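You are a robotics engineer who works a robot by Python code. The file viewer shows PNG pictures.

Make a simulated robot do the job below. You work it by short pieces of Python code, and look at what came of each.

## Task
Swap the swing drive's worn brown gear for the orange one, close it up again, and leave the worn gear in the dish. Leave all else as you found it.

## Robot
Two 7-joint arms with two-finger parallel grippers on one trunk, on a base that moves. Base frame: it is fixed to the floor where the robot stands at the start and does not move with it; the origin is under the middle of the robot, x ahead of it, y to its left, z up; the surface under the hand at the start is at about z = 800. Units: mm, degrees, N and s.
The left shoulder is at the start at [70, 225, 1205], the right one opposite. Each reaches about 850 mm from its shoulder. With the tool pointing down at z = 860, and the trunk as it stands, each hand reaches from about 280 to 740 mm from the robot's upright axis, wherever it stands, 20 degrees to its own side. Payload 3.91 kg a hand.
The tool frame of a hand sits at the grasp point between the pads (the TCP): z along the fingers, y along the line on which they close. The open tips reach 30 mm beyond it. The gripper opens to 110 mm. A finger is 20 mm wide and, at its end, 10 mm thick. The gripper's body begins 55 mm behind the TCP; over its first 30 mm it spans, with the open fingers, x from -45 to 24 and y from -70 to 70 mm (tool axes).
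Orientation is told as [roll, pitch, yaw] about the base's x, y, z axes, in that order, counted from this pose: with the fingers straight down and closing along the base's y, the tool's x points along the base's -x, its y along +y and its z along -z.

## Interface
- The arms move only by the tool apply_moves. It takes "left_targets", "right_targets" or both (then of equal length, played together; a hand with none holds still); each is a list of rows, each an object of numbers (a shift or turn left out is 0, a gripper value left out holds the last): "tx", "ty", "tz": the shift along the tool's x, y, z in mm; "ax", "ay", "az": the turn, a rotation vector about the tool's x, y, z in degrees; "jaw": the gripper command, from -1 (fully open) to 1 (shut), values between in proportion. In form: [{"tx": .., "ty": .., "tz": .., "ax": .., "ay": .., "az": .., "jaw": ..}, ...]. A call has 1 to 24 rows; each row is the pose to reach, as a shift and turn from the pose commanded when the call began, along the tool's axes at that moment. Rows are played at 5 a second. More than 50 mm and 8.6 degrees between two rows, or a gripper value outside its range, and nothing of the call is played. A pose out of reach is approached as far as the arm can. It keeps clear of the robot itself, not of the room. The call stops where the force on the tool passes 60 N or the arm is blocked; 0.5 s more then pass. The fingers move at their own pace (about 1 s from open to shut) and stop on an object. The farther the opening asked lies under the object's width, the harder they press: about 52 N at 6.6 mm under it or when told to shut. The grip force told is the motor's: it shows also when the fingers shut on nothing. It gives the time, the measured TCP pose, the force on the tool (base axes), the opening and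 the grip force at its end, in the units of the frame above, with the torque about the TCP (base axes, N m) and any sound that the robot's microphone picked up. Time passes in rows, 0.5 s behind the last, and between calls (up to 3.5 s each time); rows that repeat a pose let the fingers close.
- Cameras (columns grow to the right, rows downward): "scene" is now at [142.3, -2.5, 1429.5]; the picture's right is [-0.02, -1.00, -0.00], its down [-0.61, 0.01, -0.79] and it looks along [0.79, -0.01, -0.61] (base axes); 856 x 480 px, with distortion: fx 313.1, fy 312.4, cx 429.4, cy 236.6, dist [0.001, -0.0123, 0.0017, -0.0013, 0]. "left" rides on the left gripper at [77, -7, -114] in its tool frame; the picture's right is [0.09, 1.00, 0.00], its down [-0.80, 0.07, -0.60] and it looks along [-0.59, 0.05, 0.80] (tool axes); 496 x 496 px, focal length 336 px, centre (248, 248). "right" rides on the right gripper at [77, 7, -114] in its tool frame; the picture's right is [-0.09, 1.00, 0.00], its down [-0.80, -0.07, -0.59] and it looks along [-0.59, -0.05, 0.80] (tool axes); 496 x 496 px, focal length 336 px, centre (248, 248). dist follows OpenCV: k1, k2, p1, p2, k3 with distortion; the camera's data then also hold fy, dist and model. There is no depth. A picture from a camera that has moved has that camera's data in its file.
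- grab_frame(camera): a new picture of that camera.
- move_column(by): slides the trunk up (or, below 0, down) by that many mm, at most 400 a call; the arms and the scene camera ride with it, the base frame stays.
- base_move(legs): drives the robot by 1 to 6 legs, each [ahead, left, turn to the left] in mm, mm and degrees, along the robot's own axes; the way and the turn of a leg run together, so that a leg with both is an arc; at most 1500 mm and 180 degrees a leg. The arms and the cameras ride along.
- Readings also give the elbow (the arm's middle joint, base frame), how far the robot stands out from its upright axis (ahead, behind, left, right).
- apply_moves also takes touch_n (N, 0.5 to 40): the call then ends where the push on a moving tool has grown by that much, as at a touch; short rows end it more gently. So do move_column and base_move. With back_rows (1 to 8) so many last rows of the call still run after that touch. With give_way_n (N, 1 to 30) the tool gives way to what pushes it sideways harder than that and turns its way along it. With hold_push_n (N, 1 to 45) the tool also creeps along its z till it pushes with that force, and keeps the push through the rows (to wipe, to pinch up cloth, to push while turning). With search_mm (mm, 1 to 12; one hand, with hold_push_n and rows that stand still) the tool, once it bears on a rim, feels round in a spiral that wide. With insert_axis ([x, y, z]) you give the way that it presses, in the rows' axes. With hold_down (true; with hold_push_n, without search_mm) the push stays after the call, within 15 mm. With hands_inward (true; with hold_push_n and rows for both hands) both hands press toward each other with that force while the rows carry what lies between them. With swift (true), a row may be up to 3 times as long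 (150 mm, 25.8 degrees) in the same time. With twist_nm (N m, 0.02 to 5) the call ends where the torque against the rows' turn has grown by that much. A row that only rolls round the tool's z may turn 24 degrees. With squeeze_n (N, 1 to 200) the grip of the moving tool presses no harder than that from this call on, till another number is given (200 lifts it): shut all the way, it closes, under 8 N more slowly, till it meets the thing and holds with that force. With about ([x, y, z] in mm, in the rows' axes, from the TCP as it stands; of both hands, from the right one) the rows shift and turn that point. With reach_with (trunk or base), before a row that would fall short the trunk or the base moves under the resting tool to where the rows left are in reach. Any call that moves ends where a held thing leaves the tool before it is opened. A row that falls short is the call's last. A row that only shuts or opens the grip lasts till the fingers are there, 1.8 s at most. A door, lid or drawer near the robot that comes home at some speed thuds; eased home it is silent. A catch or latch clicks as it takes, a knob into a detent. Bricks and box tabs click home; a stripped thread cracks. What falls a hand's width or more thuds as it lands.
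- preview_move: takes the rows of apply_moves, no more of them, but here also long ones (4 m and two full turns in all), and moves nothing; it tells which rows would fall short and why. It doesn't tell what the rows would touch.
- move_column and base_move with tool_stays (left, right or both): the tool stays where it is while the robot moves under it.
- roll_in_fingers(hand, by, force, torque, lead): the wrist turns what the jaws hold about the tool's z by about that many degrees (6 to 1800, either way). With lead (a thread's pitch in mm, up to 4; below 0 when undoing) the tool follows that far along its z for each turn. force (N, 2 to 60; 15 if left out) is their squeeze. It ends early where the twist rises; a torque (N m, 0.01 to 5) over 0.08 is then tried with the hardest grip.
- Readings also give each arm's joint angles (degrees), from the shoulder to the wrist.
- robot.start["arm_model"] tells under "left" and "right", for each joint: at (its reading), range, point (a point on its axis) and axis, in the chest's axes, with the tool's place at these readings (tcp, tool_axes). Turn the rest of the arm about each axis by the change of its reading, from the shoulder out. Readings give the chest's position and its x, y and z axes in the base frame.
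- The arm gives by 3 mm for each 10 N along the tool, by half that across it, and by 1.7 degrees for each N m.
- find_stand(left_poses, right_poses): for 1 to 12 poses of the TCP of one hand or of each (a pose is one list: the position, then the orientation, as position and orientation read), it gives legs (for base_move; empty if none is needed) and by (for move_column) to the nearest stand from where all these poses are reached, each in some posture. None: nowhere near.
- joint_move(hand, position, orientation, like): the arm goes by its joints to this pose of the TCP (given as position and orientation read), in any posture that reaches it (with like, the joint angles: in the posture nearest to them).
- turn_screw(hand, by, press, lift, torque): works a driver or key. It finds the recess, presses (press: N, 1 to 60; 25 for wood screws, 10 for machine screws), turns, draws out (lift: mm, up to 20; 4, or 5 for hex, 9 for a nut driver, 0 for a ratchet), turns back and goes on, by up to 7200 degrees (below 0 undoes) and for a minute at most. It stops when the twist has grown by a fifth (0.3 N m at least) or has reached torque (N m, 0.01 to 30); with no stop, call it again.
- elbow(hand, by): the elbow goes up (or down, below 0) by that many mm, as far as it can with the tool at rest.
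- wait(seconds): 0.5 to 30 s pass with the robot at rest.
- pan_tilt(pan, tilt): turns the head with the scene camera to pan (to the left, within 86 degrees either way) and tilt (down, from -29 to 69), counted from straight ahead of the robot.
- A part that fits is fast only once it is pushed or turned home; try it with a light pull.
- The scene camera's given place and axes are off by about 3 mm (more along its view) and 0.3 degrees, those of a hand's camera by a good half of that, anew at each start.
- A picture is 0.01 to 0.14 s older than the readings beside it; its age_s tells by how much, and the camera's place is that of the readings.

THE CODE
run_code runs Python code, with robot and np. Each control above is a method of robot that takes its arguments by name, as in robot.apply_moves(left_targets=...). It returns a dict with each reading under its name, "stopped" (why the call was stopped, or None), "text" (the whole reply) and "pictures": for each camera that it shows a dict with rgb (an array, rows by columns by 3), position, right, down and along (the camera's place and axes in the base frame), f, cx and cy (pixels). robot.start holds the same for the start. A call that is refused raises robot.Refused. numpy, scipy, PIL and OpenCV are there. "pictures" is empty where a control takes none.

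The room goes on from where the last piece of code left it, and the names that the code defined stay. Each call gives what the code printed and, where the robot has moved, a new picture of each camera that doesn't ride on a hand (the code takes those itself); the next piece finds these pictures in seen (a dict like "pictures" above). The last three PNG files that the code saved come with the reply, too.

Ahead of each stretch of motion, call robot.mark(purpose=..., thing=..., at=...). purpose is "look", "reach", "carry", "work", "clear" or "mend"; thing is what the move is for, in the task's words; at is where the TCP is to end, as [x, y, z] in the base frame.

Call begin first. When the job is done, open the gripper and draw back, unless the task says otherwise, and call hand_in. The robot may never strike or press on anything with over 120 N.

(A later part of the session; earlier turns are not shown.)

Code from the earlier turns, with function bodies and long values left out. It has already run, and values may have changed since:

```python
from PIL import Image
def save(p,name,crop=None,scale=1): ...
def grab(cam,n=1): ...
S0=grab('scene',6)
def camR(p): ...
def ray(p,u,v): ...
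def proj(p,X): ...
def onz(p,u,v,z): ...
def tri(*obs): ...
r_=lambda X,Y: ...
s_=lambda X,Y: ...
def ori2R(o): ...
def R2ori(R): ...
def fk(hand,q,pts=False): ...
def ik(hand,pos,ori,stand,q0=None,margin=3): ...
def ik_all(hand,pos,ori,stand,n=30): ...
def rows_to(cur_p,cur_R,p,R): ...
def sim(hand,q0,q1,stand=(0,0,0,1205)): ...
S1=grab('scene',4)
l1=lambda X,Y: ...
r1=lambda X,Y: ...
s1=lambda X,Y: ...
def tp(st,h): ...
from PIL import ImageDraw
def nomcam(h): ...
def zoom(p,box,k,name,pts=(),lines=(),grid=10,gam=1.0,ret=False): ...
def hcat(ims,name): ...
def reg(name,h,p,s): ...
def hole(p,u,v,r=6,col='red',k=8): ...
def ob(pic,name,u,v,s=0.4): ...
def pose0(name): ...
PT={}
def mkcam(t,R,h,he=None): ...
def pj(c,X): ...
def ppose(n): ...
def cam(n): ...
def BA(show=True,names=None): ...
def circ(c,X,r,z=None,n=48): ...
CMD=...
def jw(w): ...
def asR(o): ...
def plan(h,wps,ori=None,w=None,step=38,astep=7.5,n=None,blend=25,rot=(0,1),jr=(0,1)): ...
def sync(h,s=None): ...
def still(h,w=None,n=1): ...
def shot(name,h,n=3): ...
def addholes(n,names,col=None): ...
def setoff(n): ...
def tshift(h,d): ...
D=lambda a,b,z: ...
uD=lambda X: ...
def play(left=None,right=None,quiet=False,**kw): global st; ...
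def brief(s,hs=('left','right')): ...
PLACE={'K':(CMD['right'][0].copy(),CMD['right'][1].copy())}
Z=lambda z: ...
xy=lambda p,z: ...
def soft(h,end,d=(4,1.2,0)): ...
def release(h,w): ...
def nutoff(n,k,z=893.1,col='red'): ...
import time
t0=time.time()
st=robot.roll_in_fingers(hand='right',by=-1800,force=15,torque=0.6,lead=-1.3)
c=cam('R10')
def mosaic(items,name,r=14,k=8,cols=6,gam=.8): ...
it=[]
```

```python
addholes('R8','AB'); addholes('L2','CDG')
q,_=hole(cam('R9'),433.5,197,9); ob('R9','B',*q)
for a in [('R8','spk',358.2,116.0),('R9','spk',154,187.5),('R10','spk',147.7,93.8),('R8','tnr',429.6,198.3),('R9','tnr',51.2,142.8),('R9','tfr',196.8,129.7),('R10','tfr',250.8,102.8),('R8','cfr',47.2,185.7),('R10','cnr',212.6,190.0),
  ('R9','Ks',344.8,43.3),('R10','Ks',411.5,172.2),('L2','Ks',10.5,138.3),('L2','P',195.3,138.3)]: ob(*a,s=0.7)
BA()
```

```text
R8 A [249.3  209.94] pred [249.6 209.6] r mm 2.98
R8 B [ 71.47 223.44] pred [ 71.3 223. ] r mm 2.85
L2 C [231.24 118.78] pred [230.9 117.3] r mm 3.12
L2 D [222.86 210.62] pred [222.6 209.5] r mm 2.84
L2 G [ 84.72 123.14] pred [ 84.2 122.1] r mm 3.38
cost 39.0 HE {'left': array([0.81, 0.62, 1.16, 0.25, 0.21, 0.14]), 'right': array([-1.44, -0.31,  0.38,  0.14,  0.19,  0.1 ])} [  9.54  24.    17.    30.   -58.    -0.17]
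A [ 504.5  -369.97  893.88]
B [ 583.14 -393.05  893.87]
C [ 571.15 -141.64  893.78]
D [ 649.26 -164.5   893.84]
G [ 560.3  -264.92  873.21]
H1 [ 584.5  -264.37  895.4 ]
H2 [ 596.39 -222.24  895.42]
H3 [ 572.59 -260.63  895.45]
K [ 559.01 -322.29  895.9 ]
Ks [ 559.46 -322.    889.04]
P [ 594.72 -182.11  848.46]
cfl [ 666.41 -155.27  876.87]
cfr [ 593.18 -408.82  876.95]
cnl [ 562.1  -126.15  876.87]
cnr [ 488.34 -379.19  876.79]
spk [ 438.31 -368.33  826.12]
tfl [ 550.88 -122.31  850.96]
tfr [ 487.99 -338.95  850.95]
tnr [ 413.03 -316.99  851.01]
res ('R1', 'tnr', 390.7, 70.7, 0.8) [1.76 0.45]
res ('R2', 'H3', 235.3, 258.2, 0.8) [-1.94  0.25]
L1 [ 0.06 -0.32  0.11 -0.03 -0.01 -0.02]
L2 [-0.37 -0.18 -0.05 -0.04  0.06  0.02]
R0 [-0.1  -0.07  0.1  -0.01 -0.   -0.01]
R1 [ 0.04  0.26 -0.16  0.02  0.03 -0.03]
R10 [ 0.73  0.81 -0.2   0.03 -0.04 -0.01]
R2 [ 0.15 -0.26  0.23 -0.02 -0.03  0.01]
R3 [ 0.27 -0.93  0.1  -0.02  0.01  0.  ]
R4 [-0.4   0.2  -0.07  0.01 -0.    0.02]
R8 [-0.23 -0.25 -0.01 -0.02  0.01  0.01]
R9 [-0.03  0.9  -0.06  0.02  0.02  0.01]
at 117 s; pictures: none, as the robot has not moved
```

```python
def undo(h,lead=-1.2,calls=2,force=15):
    global st
    tot=0
    for i in range(calls):
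        st=robot.roll_in_fingers(hand=h,by=-1800,force=force,torque=0.6,lead=lead); brief(st,[h]); sync(h)
        tot+=st.get('fingers rolled',0)
        if st['stopped'] or st[h+'_grasp_force']>3 or abs(st.get('fingers rolled',0))<500: break
    return tot
print(undo('right',calls=2))
c=shot('R11','right')
zoom(c,(180,130,320,270),8,'a.png',lines=[circ(c,PT['A'],13,893.8),circ(c,PT['A'],13,879.8)],gam=.7)
```

```text
right [504.1, -369.6, 919.2] [0.2, 0.2, -65.1] F [0.4, -0.4, 0.2] M [-0.03, -0.01, 0.0] w 23.6 g 14.4 q [106.7, 33.0, -114.5, 99.9, -72.3, 11.1, -153.4]
t 133.4 stopped: it has come off its thread and is still held ['fingers rolled: -170.0', 'strokes: 2']
-170.0
at 133 s; pictures: scene, a.png
```

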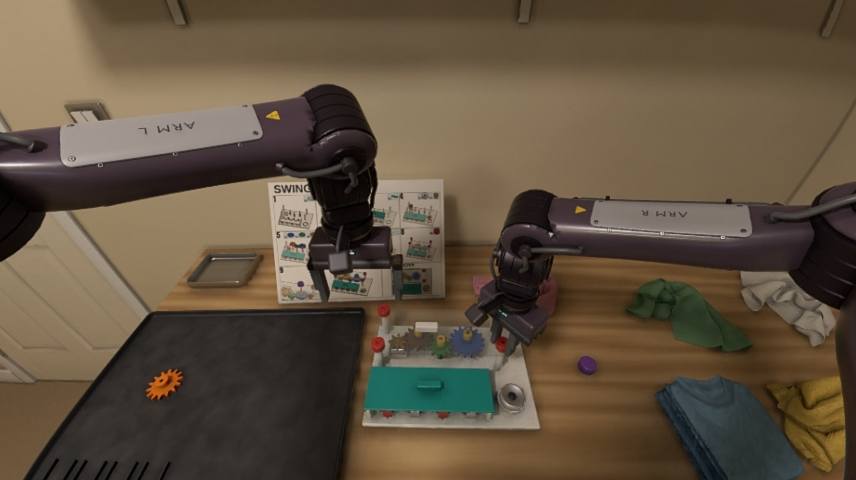

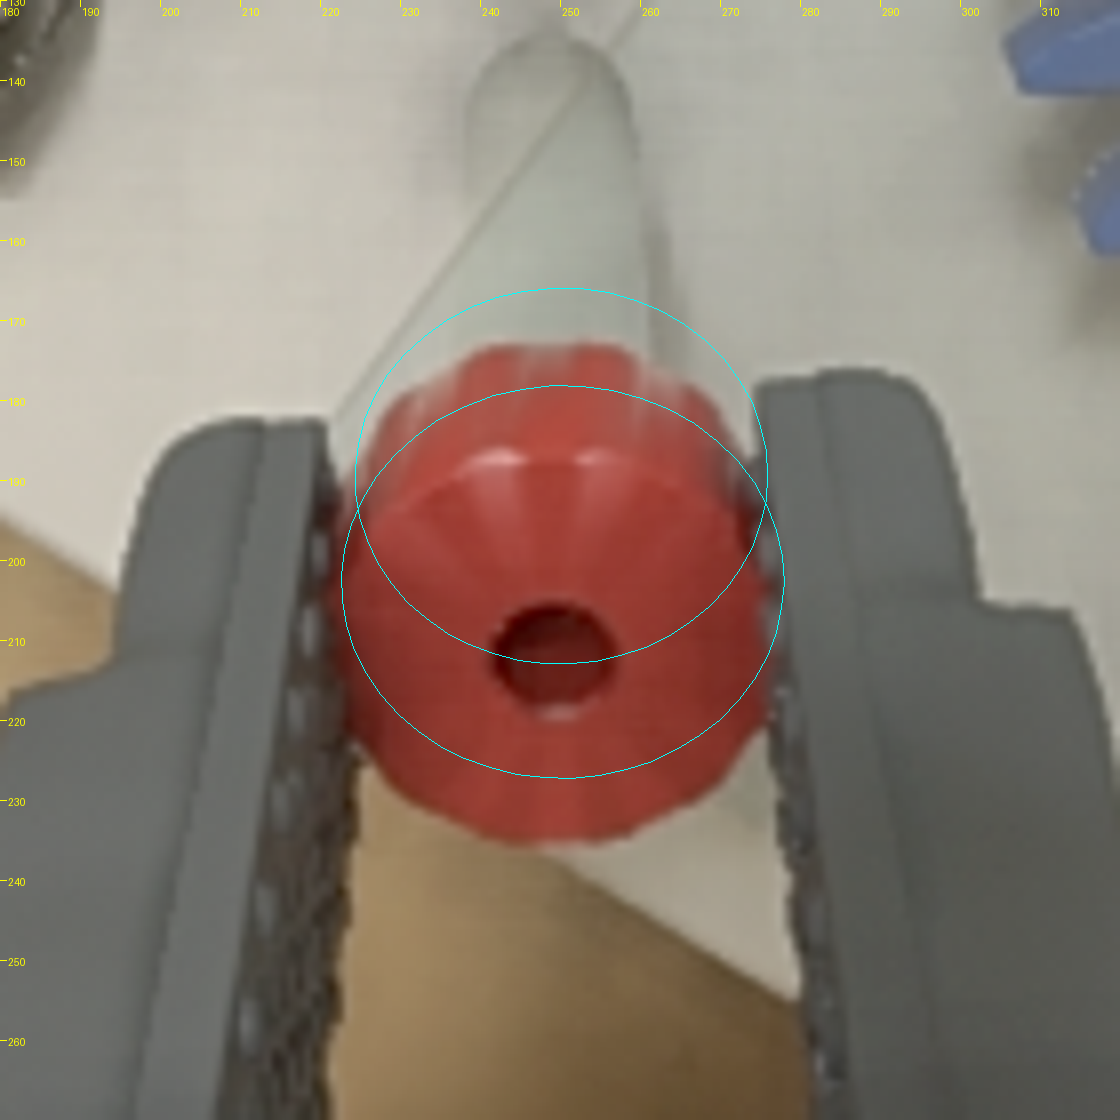

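```python
def lift(h,dz=14,touch=10):
    p,R=CMD[h]; return play(**{h:[(p+Z(z),R,None) for z in np.linspace(0,dz,5)[1:]]},touch_n=touch,quiet=True)
def touchdown(h,dz=16,touch=3,stepz=3):
    p,R=CMD[h]; return play(**{h:[(p-Z(z),R,None) for z in np.arange(stepz,dz+.1,stepz)]},touch_n=touch)
SPA=D(-45,-120,0); SPB=D(10,-120,0)
robot.mark(purpose='carry',thing='red nut',at=list(xy(SPA,832)))
lift('right'); print(st['stopped'],st['right_ft_force'])
if not st['stopped']:
    p=CMD['right'][0]
    play(right=plan('right',[xy(p,965),xy(SPA,945),xy(SPA,842)],ori=163.8,blend=35,rot=(0.02,.9)))
    touchdown('right')
    PLACE['A']=(CMD['right'][0].copy(),CMD['right'][1].copy())
    c=shot('R12','right'); zoom(c,(0,0,496,300),3,'a.png',grid=50)
```

```text
None [-0.5, 0.1, -0.1]
right [428.9, -472.1, 842.5] [0.1, 0.3, 163.9] F [-1.0, 0.3, 0.0] M [-0.01, 0.0, -0.02] w 22.9 g 34.1 q [101.5, 53.6, -122.6, 107.9, -65.5, -0.9, -35.7]
t 139.5 stopped: None ["right joints allow a turn about the tool's z of: [210.0, -140.0]"]
right [429.6, -472.7, 830.2] [0.2, 0.3, 163.9] F [0.2, -0.1, 0.2] M [0.01, 0.0, -0.01] w 22.9 g 34.4 q [99.9, 53.2, -122.9, 107.0, -64.3, -1.8, -36.3]
t 141.2 stopped: stopped in row 5 (right hand): the force on the tool changed by as much as was asked; the commanded pose now lies on the row's line, as far along as the tool got ["right joints allow a turn about the tool's z of: [210.0, -140.0]"]
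at 141 s; pictures: scene, a.png
```

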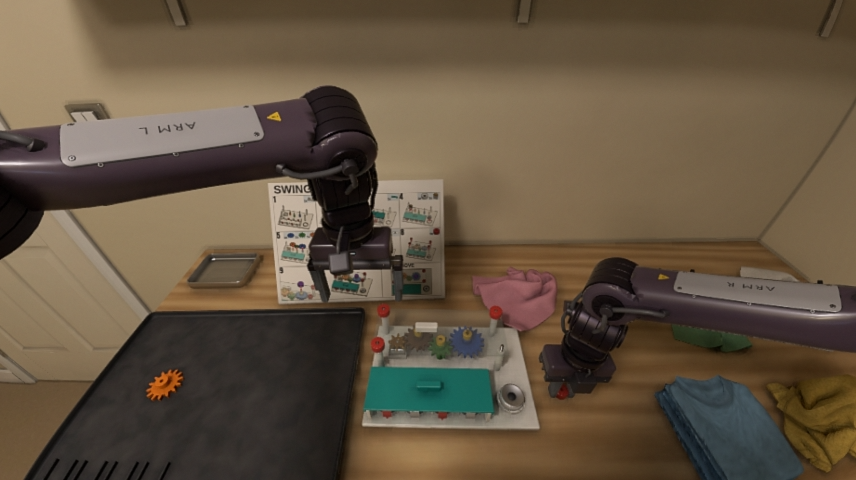

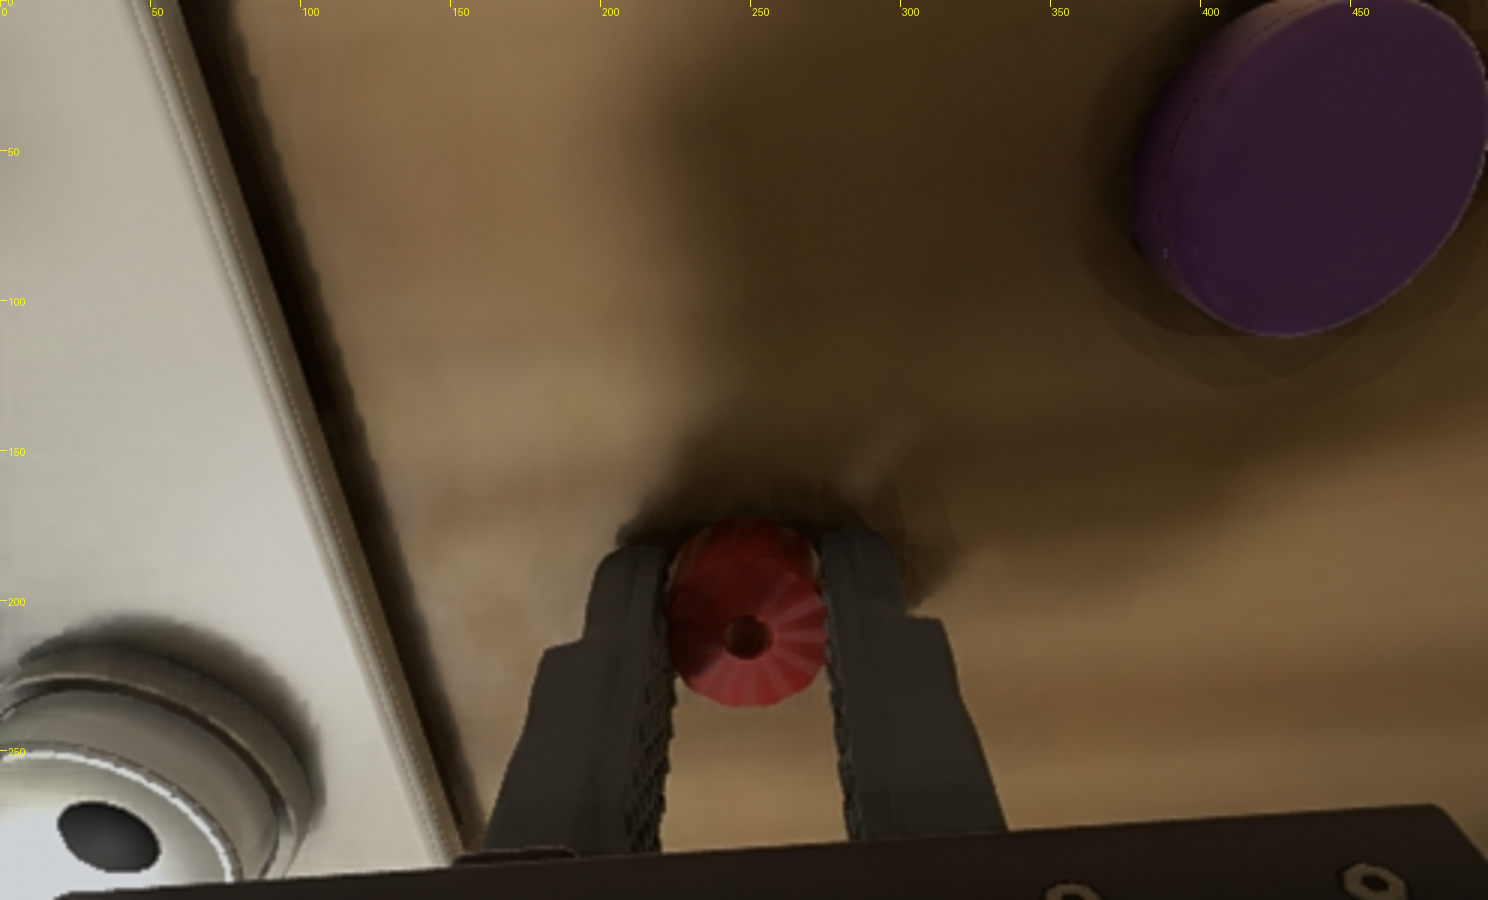

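```python
def goto_part(h,frm,to,ori,w,ztop=955,rise=70,via=None,jr=(.3,.8),rot=(0.12,.85)):
    wps=[xy(frm,max(frm[2]+rise*.6,frm[2]+10)+25)]+([via] if via is not None else [])+[xy(to,ztop),to+Z(4)]
    rows=plan(h,wps,ori=ori,w=w,blend=30,jr=jr,rot=rot)
    return rows+[(to+Z(1),rows[-1][1],None),(to,rows[-1][1],None)]
robot.mark(purpose='clear',thing='red nut',at=list(xy(SPA,880)))
play(right=still('right',38),quiet=True)
tg=xy(PT['B'],912.8)
robot.mark(purpose='reach',thing='red nut',at=list(tg))
play(right=goto_part('right',CMD['right'][0],tg,110,38,via=xy(.5*SPA+.5*tg,965),ztop=960))
c=shot('R13','right'); o,q=nutoff('R13','B',893.8)
zoom(c,(0,0,496,300),3,'a.png',pts=pj(c,np.array([PT[k] for k in PT])),grid=50,gam=.8)
```

```text
right [581.7, -392.5, 913.6] [-0.2, 0.0, 110.0] F [0.0, -0.1, 0.7] M [0.01, 0.0, -0.02] w 38.1 g 0.1 q [105.1, 22.5, -119.4, 77.3, -69.7, 18.4, 20.3]
t 145.1 stopped: None ["right joints allow a turn about the tool's z of: [160.0, -200.0]"]
hole [250.09 208.3 ] r 6.39 world [ 581.81 -392.58  893.8 ] in tool [-0.02  0.52 20.53]
at 145 s; pictures: scene, a.png
```

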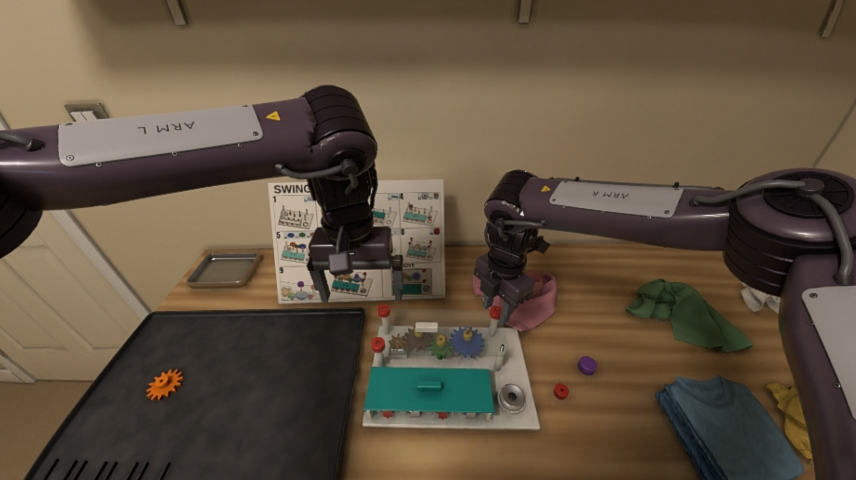

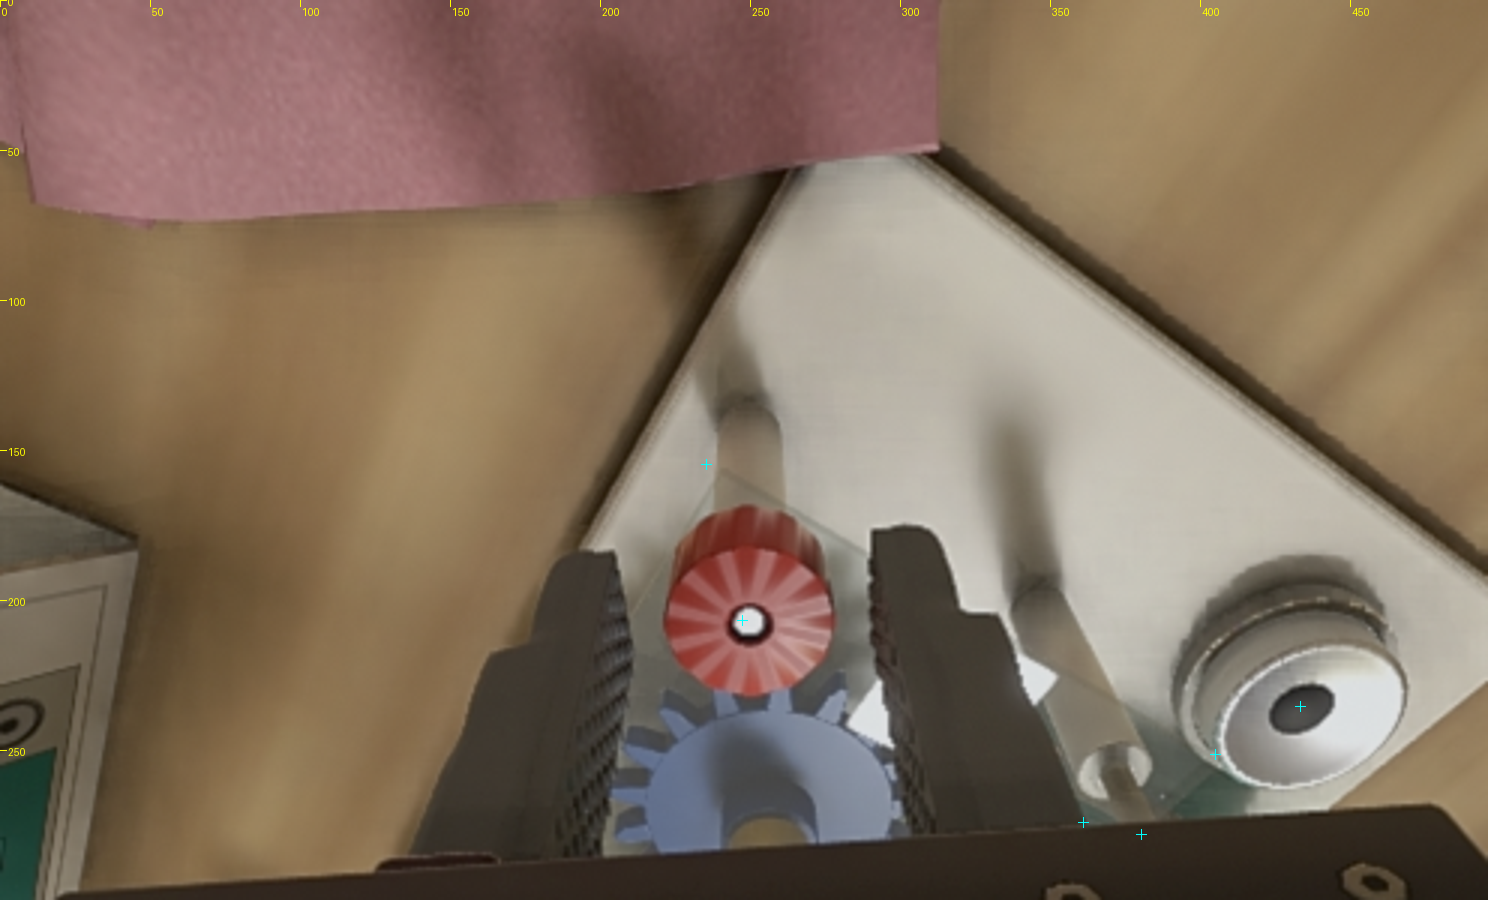

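```python
robot.mark(purpose='work',thing='red nut',at=list(xy(PT['B'],920)))
print(undo('right',lead=-1.0,calls=3,force=18))
c=shot('R14','right')
zoom(c,(0,0,496,300),3,'a.png',pts=pj(c,np.array([PT[k] for k in PT])),grid=50,gam=.8)
```

```text
right [583.4, -393.5, 917.5] [-0.3, 0.5, -68.8] F [-0.1, 0.6, -0.2] M [-0.04, 0.01, 0.01] w 39.6 g 0.1 q [105.3, 22.1, -119.4, 76.5, -70.2, 19.4, -161.4]
t 208.8 stopped: None ['fingers rolled: -900.0', 'strokes: 6']
right [582.4, -392.8, 924.1] [-0.5, -0.1, -67.4] F [0.7, 0.6, 0.5] M [0.0, -0.03, -0.02] w 23.4 g 15.1 q [106.2, 22.0, -119.4, 77.0, -70.9, 19.6, -162.3]
t 264.5 stopped: it has come off its thread and is still held ['fingers rolled: -720.0', 'strokes: 5']
-1620.0
at 265 s; pictures: scene, a.png
```

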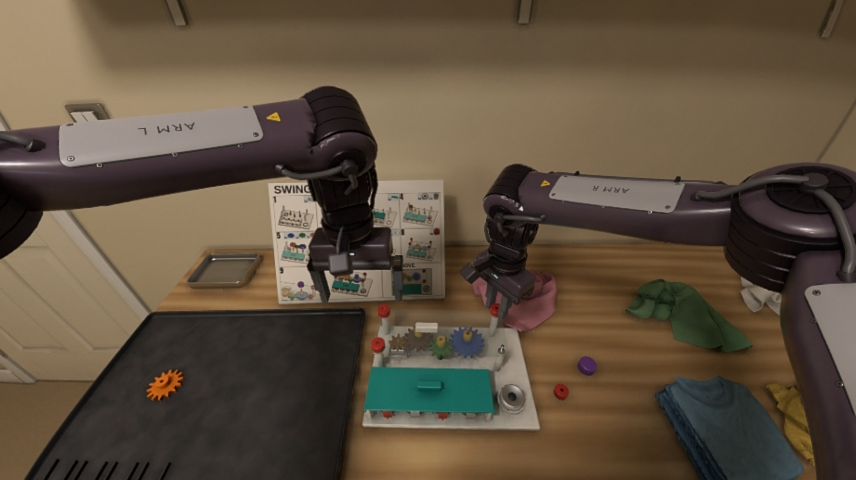

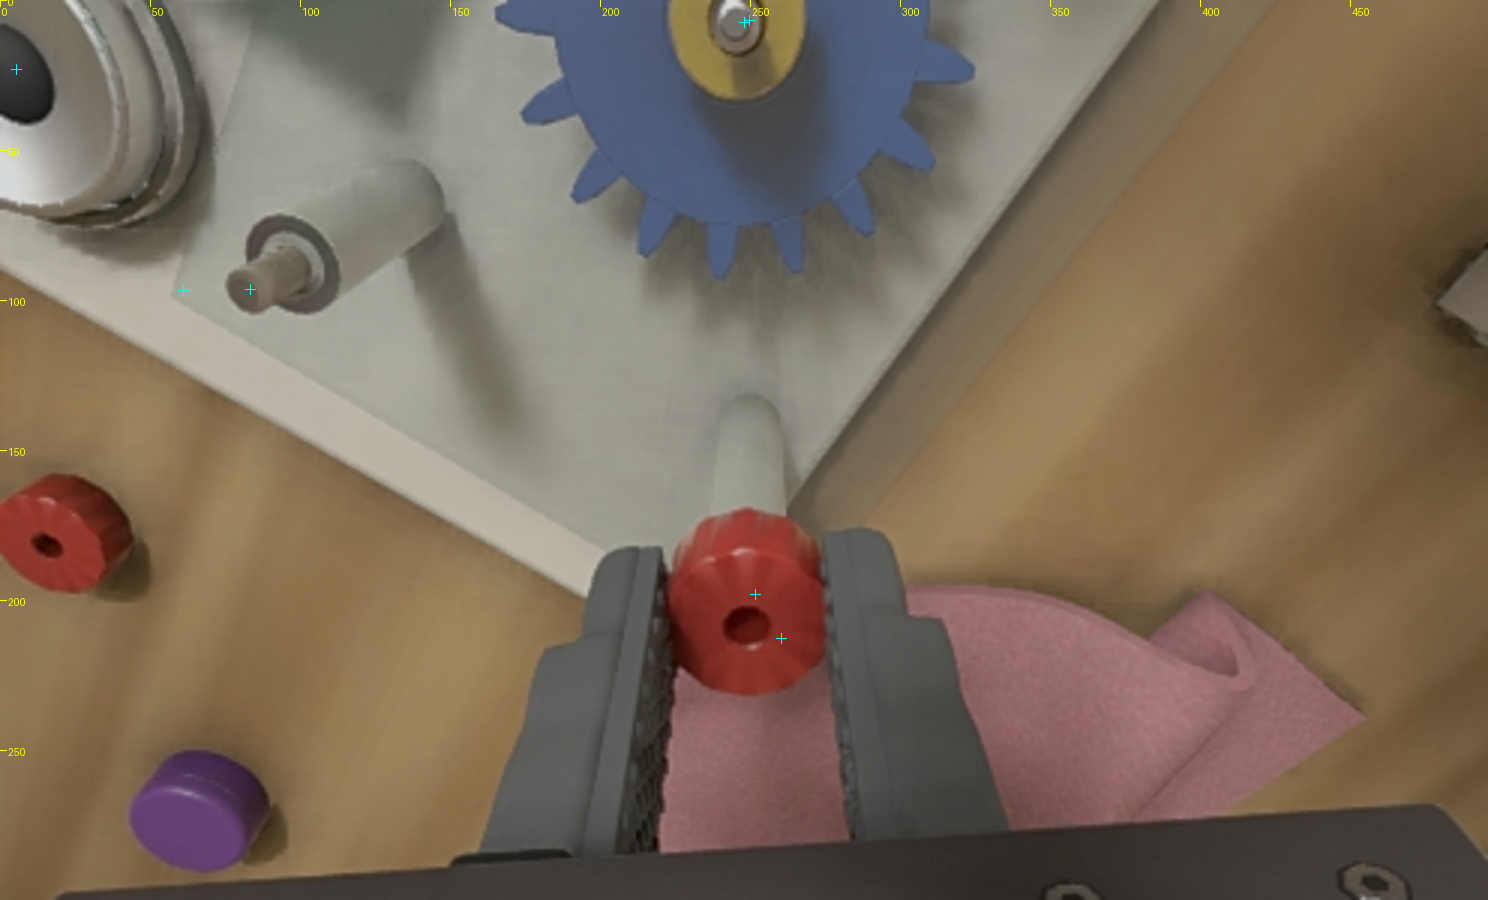

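```python
print('sheet top',uD(tri((S0,405.5,161),(S1,268.5,186))[0]),uD(tri((S0,564.8,175.3),(S1,442.5,182))[0]))
robot.mark(purpose='carry',thing='red nut',at=list(xy(SPB,833)))
lift('right',12); print(st['stopped'],st['right_ft_force'])
if not st['stopped']:
    p=CMD['right'][0]
    CMD['left']=[np.array([579.4,-130.7,1047.9]),ori2R([0.15,0.1,-14.1])]
    rr=plan('right',[xy(p,960),xy(SPB,945),xy(SPB,844)],ori=163.8,blend=35,rot=(0.02,.9))
    tg=xy(PT['C'],912.8)
    ll=plan('left',[xy(tg,990),tg+Z(4)],ori=-130,w=38,rot=(0,.9),jr=(.1,.7),n=len(rr)-2); ll+=[(tg+Z(1),ll[-1][1],None),(tg,ll[-1][1],None)]
    print(len(rr),len(ll))
    play(right=rr,left=ll)
    touchdown('right')
    PLACE['B']=(CMD['right'][0].copy(),CMD['right'][1].copy())
    c=shot('L3','left'); o,q=nutoff('L3','C',893.8)
    zoom(c,(0,0,496,300),3,'a.png',pts=pj(c,np.array([PT[k] for k in PT])),grid=50)
```

```text
sheet top [ 316.44  527.97 1067.93] [ 338.94  109.05 1069.26]
None [-0.5, 0.3, -0.1]
22 22
left [571.1, -139.9, 913.9] [-0.2, 0.0, -130.1] F [1.4, 0.7, -0.4] M [0.02, 0.02, 0.02] w 38.1 g 0.1 q [113.6, 19.3, -126.1, 96.3, -60.1, 19.1, 49.1]
right [480.9, -487.7, 843.3] [-0.3, 0.3, 163.9] F [0.5, -0.3, 0.2] M [-0.03, -0.05, -0.01] w 23.0 g 34.2 q [98.1, 47.6, -118.6, 95.1, -66.5, 3.2, -41.2]
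t 271.3 stopped: None ["left joints allow a turn about the tool's z of: [230.0, -130.0]", "right joints allow a turn about the tool's z of: [220.0, -140.0]"]
right [481.4, -486.7, 835.2] [-0.3, 0.3, 163.9] F [0.5, -0.5, -0.2] M [-0.03, 0.03, -0.03] w 23.0 g 34.8 q [96.9, 47.1, -118.7, 94.2, -65.7, 2.8, -41.5]
t 272.7 stopped: stopped in row 5 (right hand): the force on the tool changed by as much as was asked; the commanded pose now lies on the row's line, as far along as the tool got ["right joints allow a turn about the tool's z of: [220.0, -140.0]"]
hole [251.52 216.28] r 7.1 world [ 571.23 -141.79  893.8 ] in tool [-1.14  1.41 20.45]
at 273 s; pictures: scene, a.png
```

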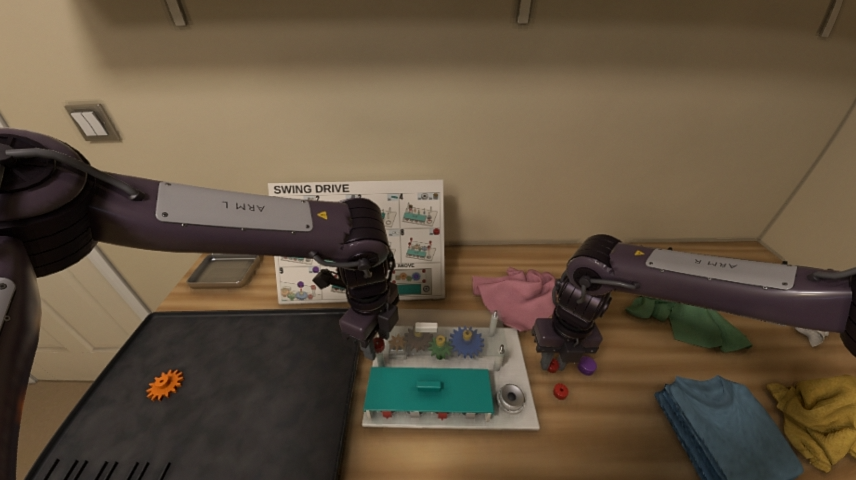

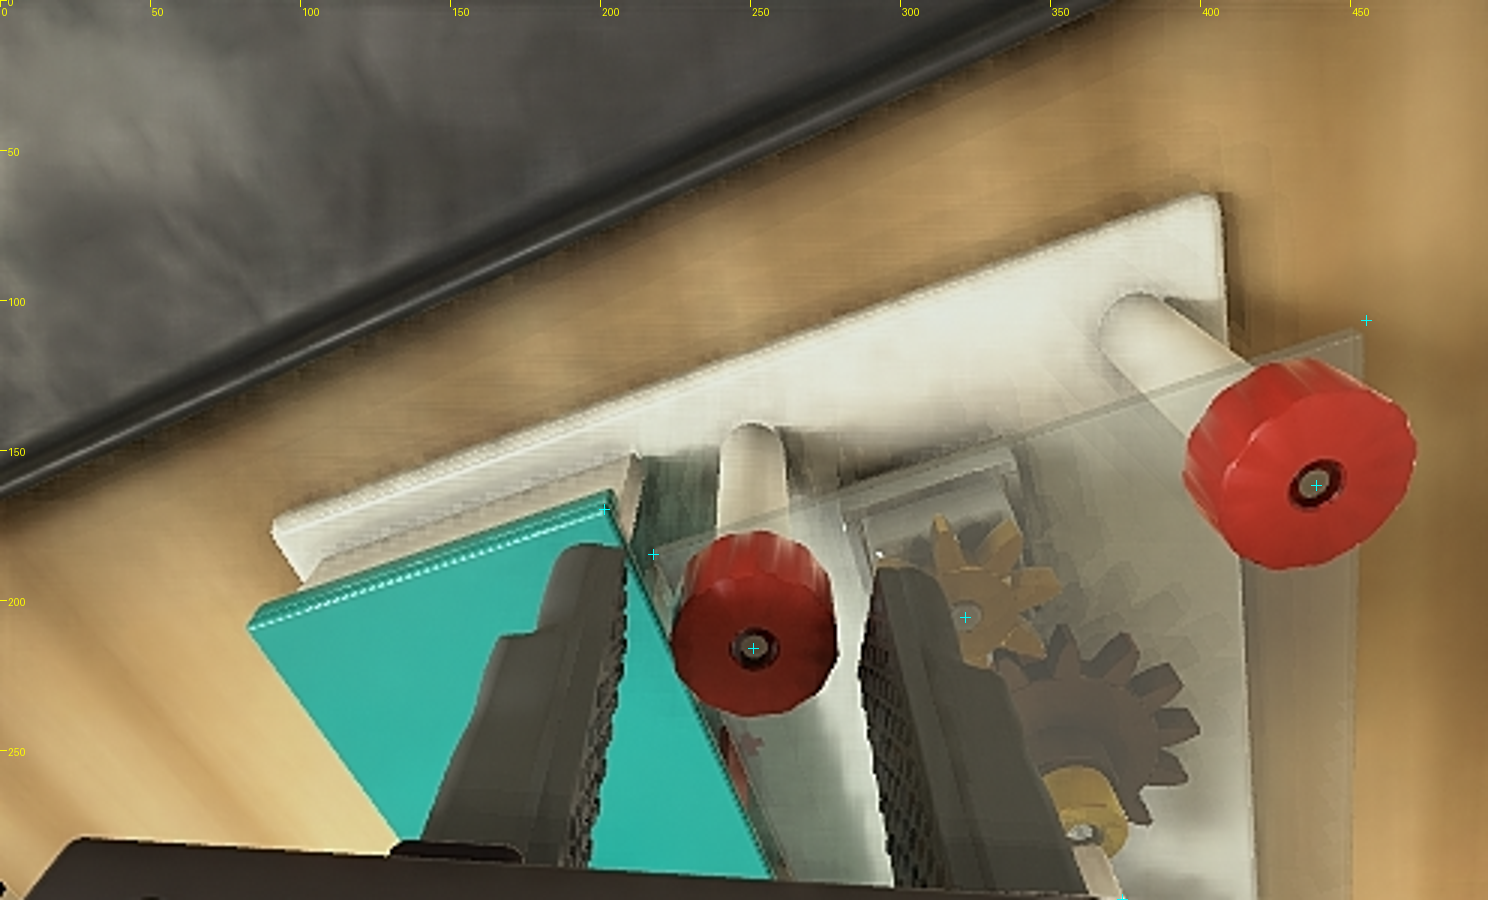

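```python
robot.mark(purpose='clear',thing='red nut',at=list(D(25,-110,965)))
p=tshift('left',[-1.1,1.4,0.5]); R=CMD['left'][1]
play(right=still('right',38),left=[(p,R,None)],quiet=True)
play(right=plan('right',[xy(SPB,900),D(25,-110,965)],ori=73.8,w=32,rot=(.25,1),jr=(.5,1)))
c=shot('L4','left'); o,q=nutoff('L4','C',893.8)
if np.hypot(*o[:2])<1.0:
    robot.mark(purpose='work',thing='red nut',at=list(xy(PT['C'],920)))
    print(undo('left',lead=-1.1,calls=3,force=18))
    c=shot('L5','left')
zoom(c,(0,0,496,300),3,'a.png',pts=pj(c,np.array([PT[k] for k in PT])),grid=50)
```

```text
right [498.1, -480.5, 964.2] [-0.2, -0.3, 73.9] F [-0.8, 0.6, 0.1] M [0.0, -0.03, 0.03] w 32.6 g 0.1 q [115.6, 45.5, -120.1, 97.3, -76.1, 15.8, 51.1]
t 277.5 stopped: None ["right joints allow a turn about the tool's z of: [120.0, -230.0]"]
hole [248.18 215.12] r 7.21 world [ 571.37 -142.25  893.8 ] in tool [-0.59 -0.18 20.31]
left [572.8, -141.1, 918.3] [-0.8, 0.7, -19.2] F [0.4, 0.4, -0.8] M [-0.03, 0.01, 0.0] w 37.4 g 0.1 q [92.3, 26.6, -96.1, 90.5, -84.4, 2.7, 148.9]
t 351.7 stopped: None ['fingers rolled: -1010.0', 'strokes: 7']
left [570.4, -142.2, 925.9] [-1.2, 0.6, -18.7] F [0.1, -0.3, 0.1] M [-0.01, 0.02, 0.01] w 23.5 g 15.1 q [96.4, 26.6, -101.1, 91.9, -80.7, 6.4, 150.7]
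t 394.6 stopped: it has come off its thread and is still held ['fingers rolled: -540.0', 'strokes: 4']
-1550.0
at 395 s; pictures: scene, a.png
```

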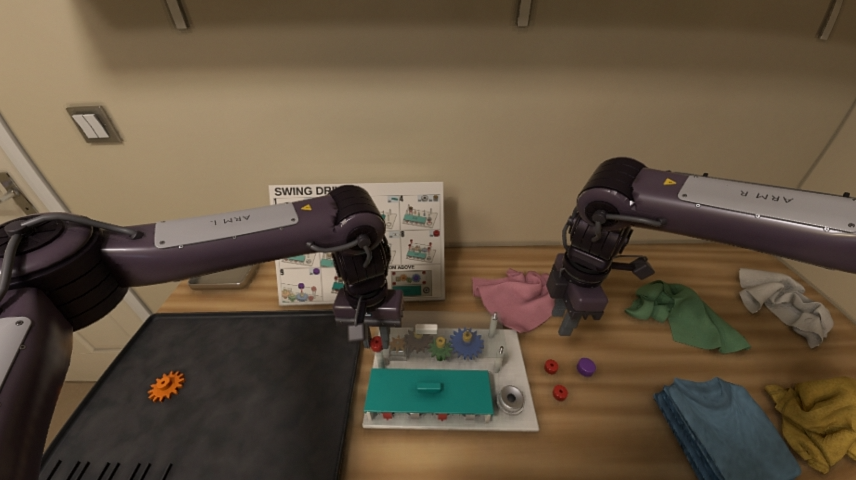

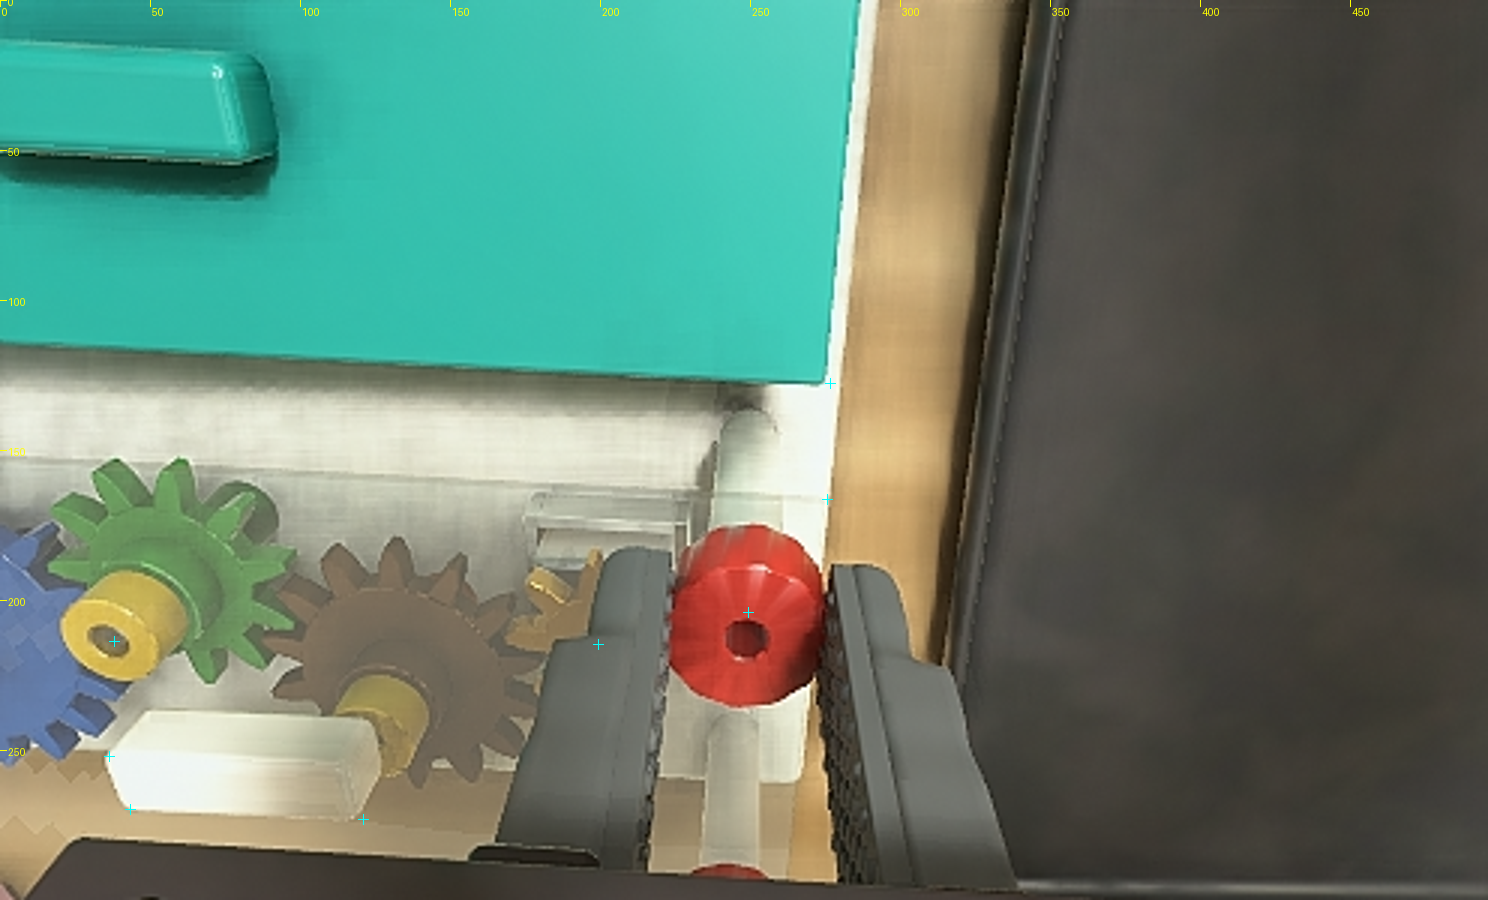

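```python
SPC=D(-5,345,0); SPD=D(60,345,0)
robot.mark(purpose='carry',thing='red nut',at=list(xy(SPC,838)))
lift('left',12); print(st['stopped'],st['left_ft_force'],st['left_orientation'])
if not st['stopped']:
    p=CMD['left'][0]
    play(left=plan('left',[xy(p,960),xy(SPC,940),xy(SPC,850)],ori=-106.2,blend=35,rot=(0.02,.9)))
    touchdown('left',21)
    PLACE['C']=(CMD['left'][0].copy(),CMD['left'][1].copy())
    c=shot('L6','left'); zoom(c,(0,0,496,300),3,'a.png',grid=50)
```

```text
None [-0.5, 1.0, 0.0] [-1.1, 0.7, -18.6]
left [596.3, -37.0, 851.3] [0.0, -0.1, -105.8] F [-0.1, 0.1, -1.6] M [-0.01, 0.01, 0.02] w 22.8 g 49.1 q [103.3, 36.3, -125.8, 96.2, -61.1, 7.5, 56.9]
t 400.0 stopped: None ["left joints allow a turn about the tool's z of: [230.0, -120.0]"]
left [597.5, -36.4, 840.9] [0.0, -0.1, -105.8] F [-0.1, 0.0, 0.1] M [0.02, 0.0, 0.0] w 22.8 g 49.6 q [101.9, 35.9, -125.9, 95.3, -60.3, 6.8, 56.5]
t 401.5 stopped: stopped in row 5 (left hand): the force on the tool changed by as much as was asked; the commanded pose now lies on the row's line, as far along as the tool got ["left joints allow a turn about the tool's z of: [230.0, -120.0]"]
at 402 s; pictures: scene, a.png
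```

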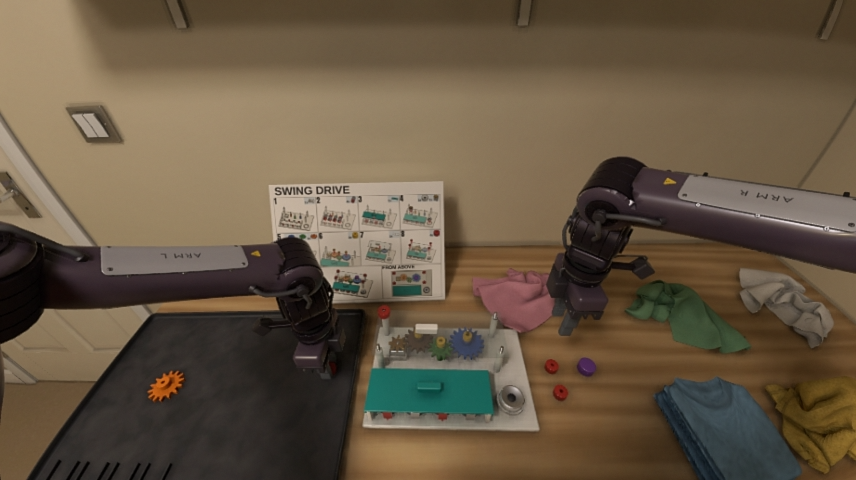

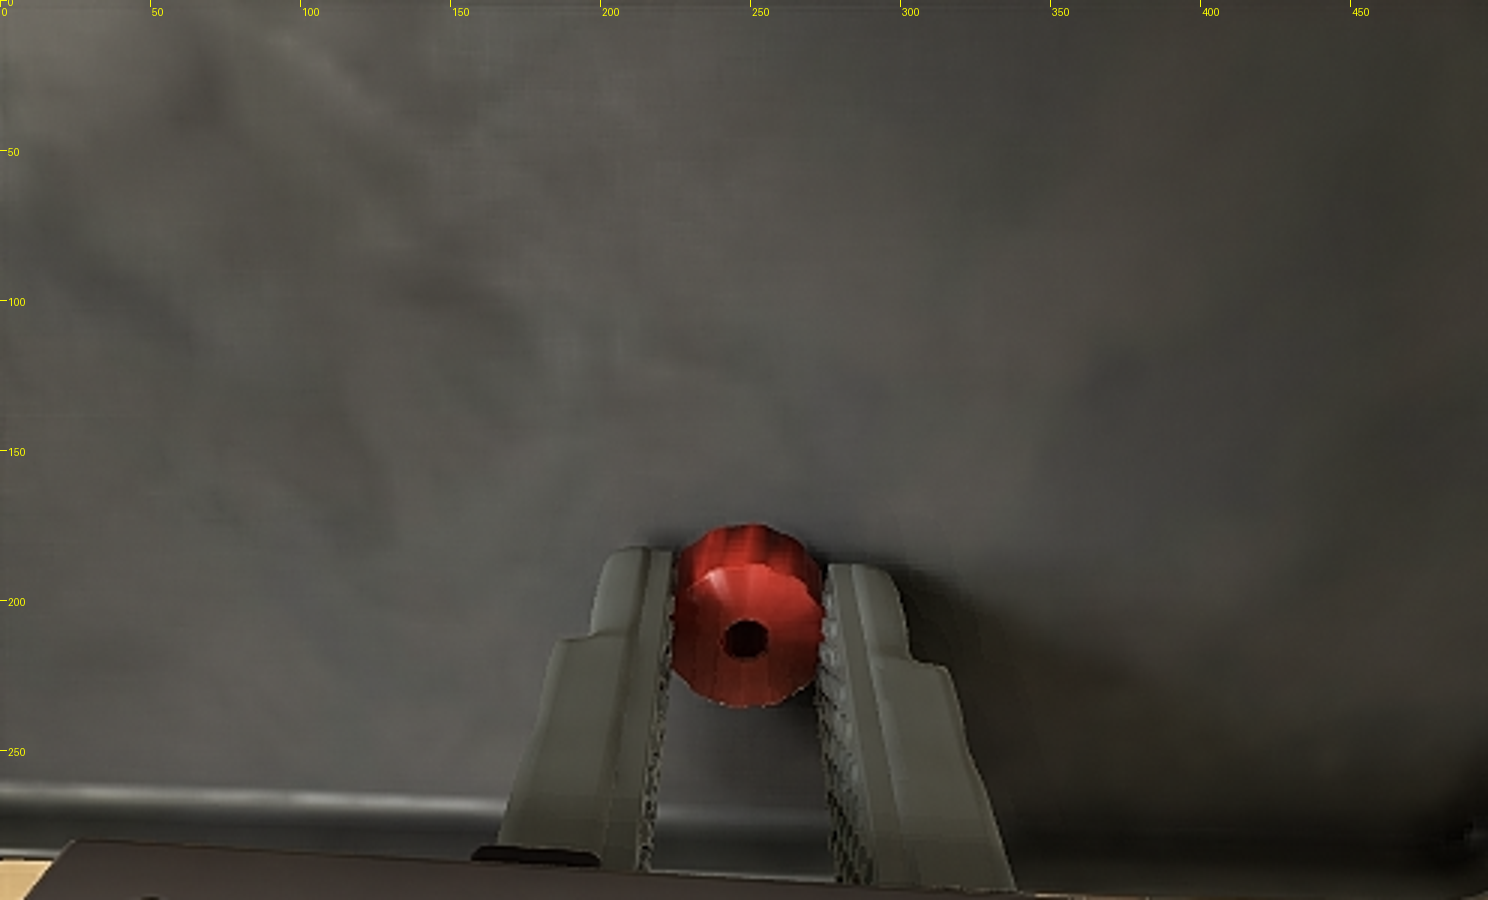

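```python
addholes('L3','CD'); addholes('L4','CD')
q,_=hole(cam('L5'),36.3,213,11,'yellow'); print(q); ob('L5','G',*q)
ob('L5','tfl',275,128,.7); ob('L3','P',322,205.3,.8); ob('L3','tfl',203.3,169,.8)
addholes('R13','B'); ob('R13','spk',434,236.3,.7); ob('R14','Ks',245.2,7.8,.7)
BA(names=['A','B','C','D','G','P','Ks'])
robot.mark(purpose='clear',thing='red nut',at=list(xy(SPC,890)))
play(left=still('left',38),quiet=True)
CMD['left'][1]=ori2R([0,-0.05,-105.9])
tg=xy(PT['D'],912.8)
robot.mark(purpose='reach',thing='red nut',at=list(tg))
play(left=goto_part('left',CMD['left'][0],tg,-135,38,via=xy(.5*SPC+.5*tg,965),ztop=960))
c=shot('L7','left'); o,q=nutoff('L7','D',893.8)
zoom(c,(0,0,496,300),3,'a.png',pts=pj(c,np.array([PT[k] for k in PT])),grid=50)
```

```text
L3 C [251.52 216.28] pred [251.2 216.1] r mm 3.26
L3 D [438.81 161.68] pred [438.9 161.8] r mm 3.14
L4 C [248.18 215.12] pred [247.  214.4] r mm 3.3
L4 D [435.7  160.08] pred [435.  159.3] r mm 3.08
(np.float64(36.54351898101898), np.float64(213.47608641358642))
R13 B [250.08 208.3 ] pred [247.5 206.8] r mm 2.88
cost 46.1 HE {'left': array([0.82, 0.85, 1.09, 0.31, 0.2 , 0.2 ]), 'right': array([-1.49, -0.22,  0.47,  0.12,  0.2 ,  0.18])} [  9.53  24.    17.    30.   -58.    -0.18]
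A [ 504.27 -370.03  894.15]
B [ 582.59 -393.16  894.23]
C [ 571.1  -142.02  894.08]
D [ 649.06 -164.79  894.1 ]
G [ 560.08 -265.27  873.49]
P [ 594.64 -182.45  848.41]
Ks [ 558.97 -322.22  889.64]
res ('R1', 'tnr', 390.7, 70.7, 0.8) [1.68 0.41]
res ('R2', 'H3', 235.3, 258.2, 0.8) [-1.97  0.27]
L1 [ 0.04 -0.48  0.08 -0.05 -0.01 -0.03]
L2 [-0.43 -0.3  -0.01 -0.06  0.07  0.01]
L3 [-0.14 -0.2   0.23 -0.01  0.01 -0.01]
L4 [-0.25  0.17  0.07  0.    0.   -0.  ]
L5 [ 0.33  0.28 -0.01  0.02 -0.02  0.01]
R0 [-0.02 -0.13  0.11 -0.02 -0.02 -0.02]
R1 [ 0.    0.31 -0.2   0.02  0.05 -0.02]
R10 [ 0.56  0.62 -0.19  0.03 -0.04 -0.02]
R13 [ 0.6  -0.21 -0.09 -0.01  0.    0.02]
R14 [ 0.6   0.38 -0.01  0.01 -0.02 -0.04]
R2 [ 0.05 -0.21  0.14 -0.02 -0.02  0.01]
R3 [ 0.09 -1.02  0.05 -0.01  0.01 -0.  ]
R4 [-0.61  0.12 -0.11  0.01 -0.    0.01]
R8 [-0.34 -0.12  0.   -0.03  0.01  0.02]
R9 [-0.41  0.68 -0.06  0.02  0.01 -0.01]
left [649.1, -166.2, 911.8] [-0.1, 0.0, -135.0] F [-0.1, -0.4, -0.7] M [-0.01, -0.02, 0.03] w 37.8 g 0.1 q [105.4, 11.4, -123.3, 71.2, -65.7, 23.4, 29.6]
t 405.3 stopped: None ["left joints allow a turn about the tool's z of: [210.0, -150.0]"]
hole [250.23 215.16] r 5.77 world [ 649.19 -165.31  893.8 ] in tool [ 0.34  0.7  18.7 ]
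at 405 s; pictures: scene, a.png
```

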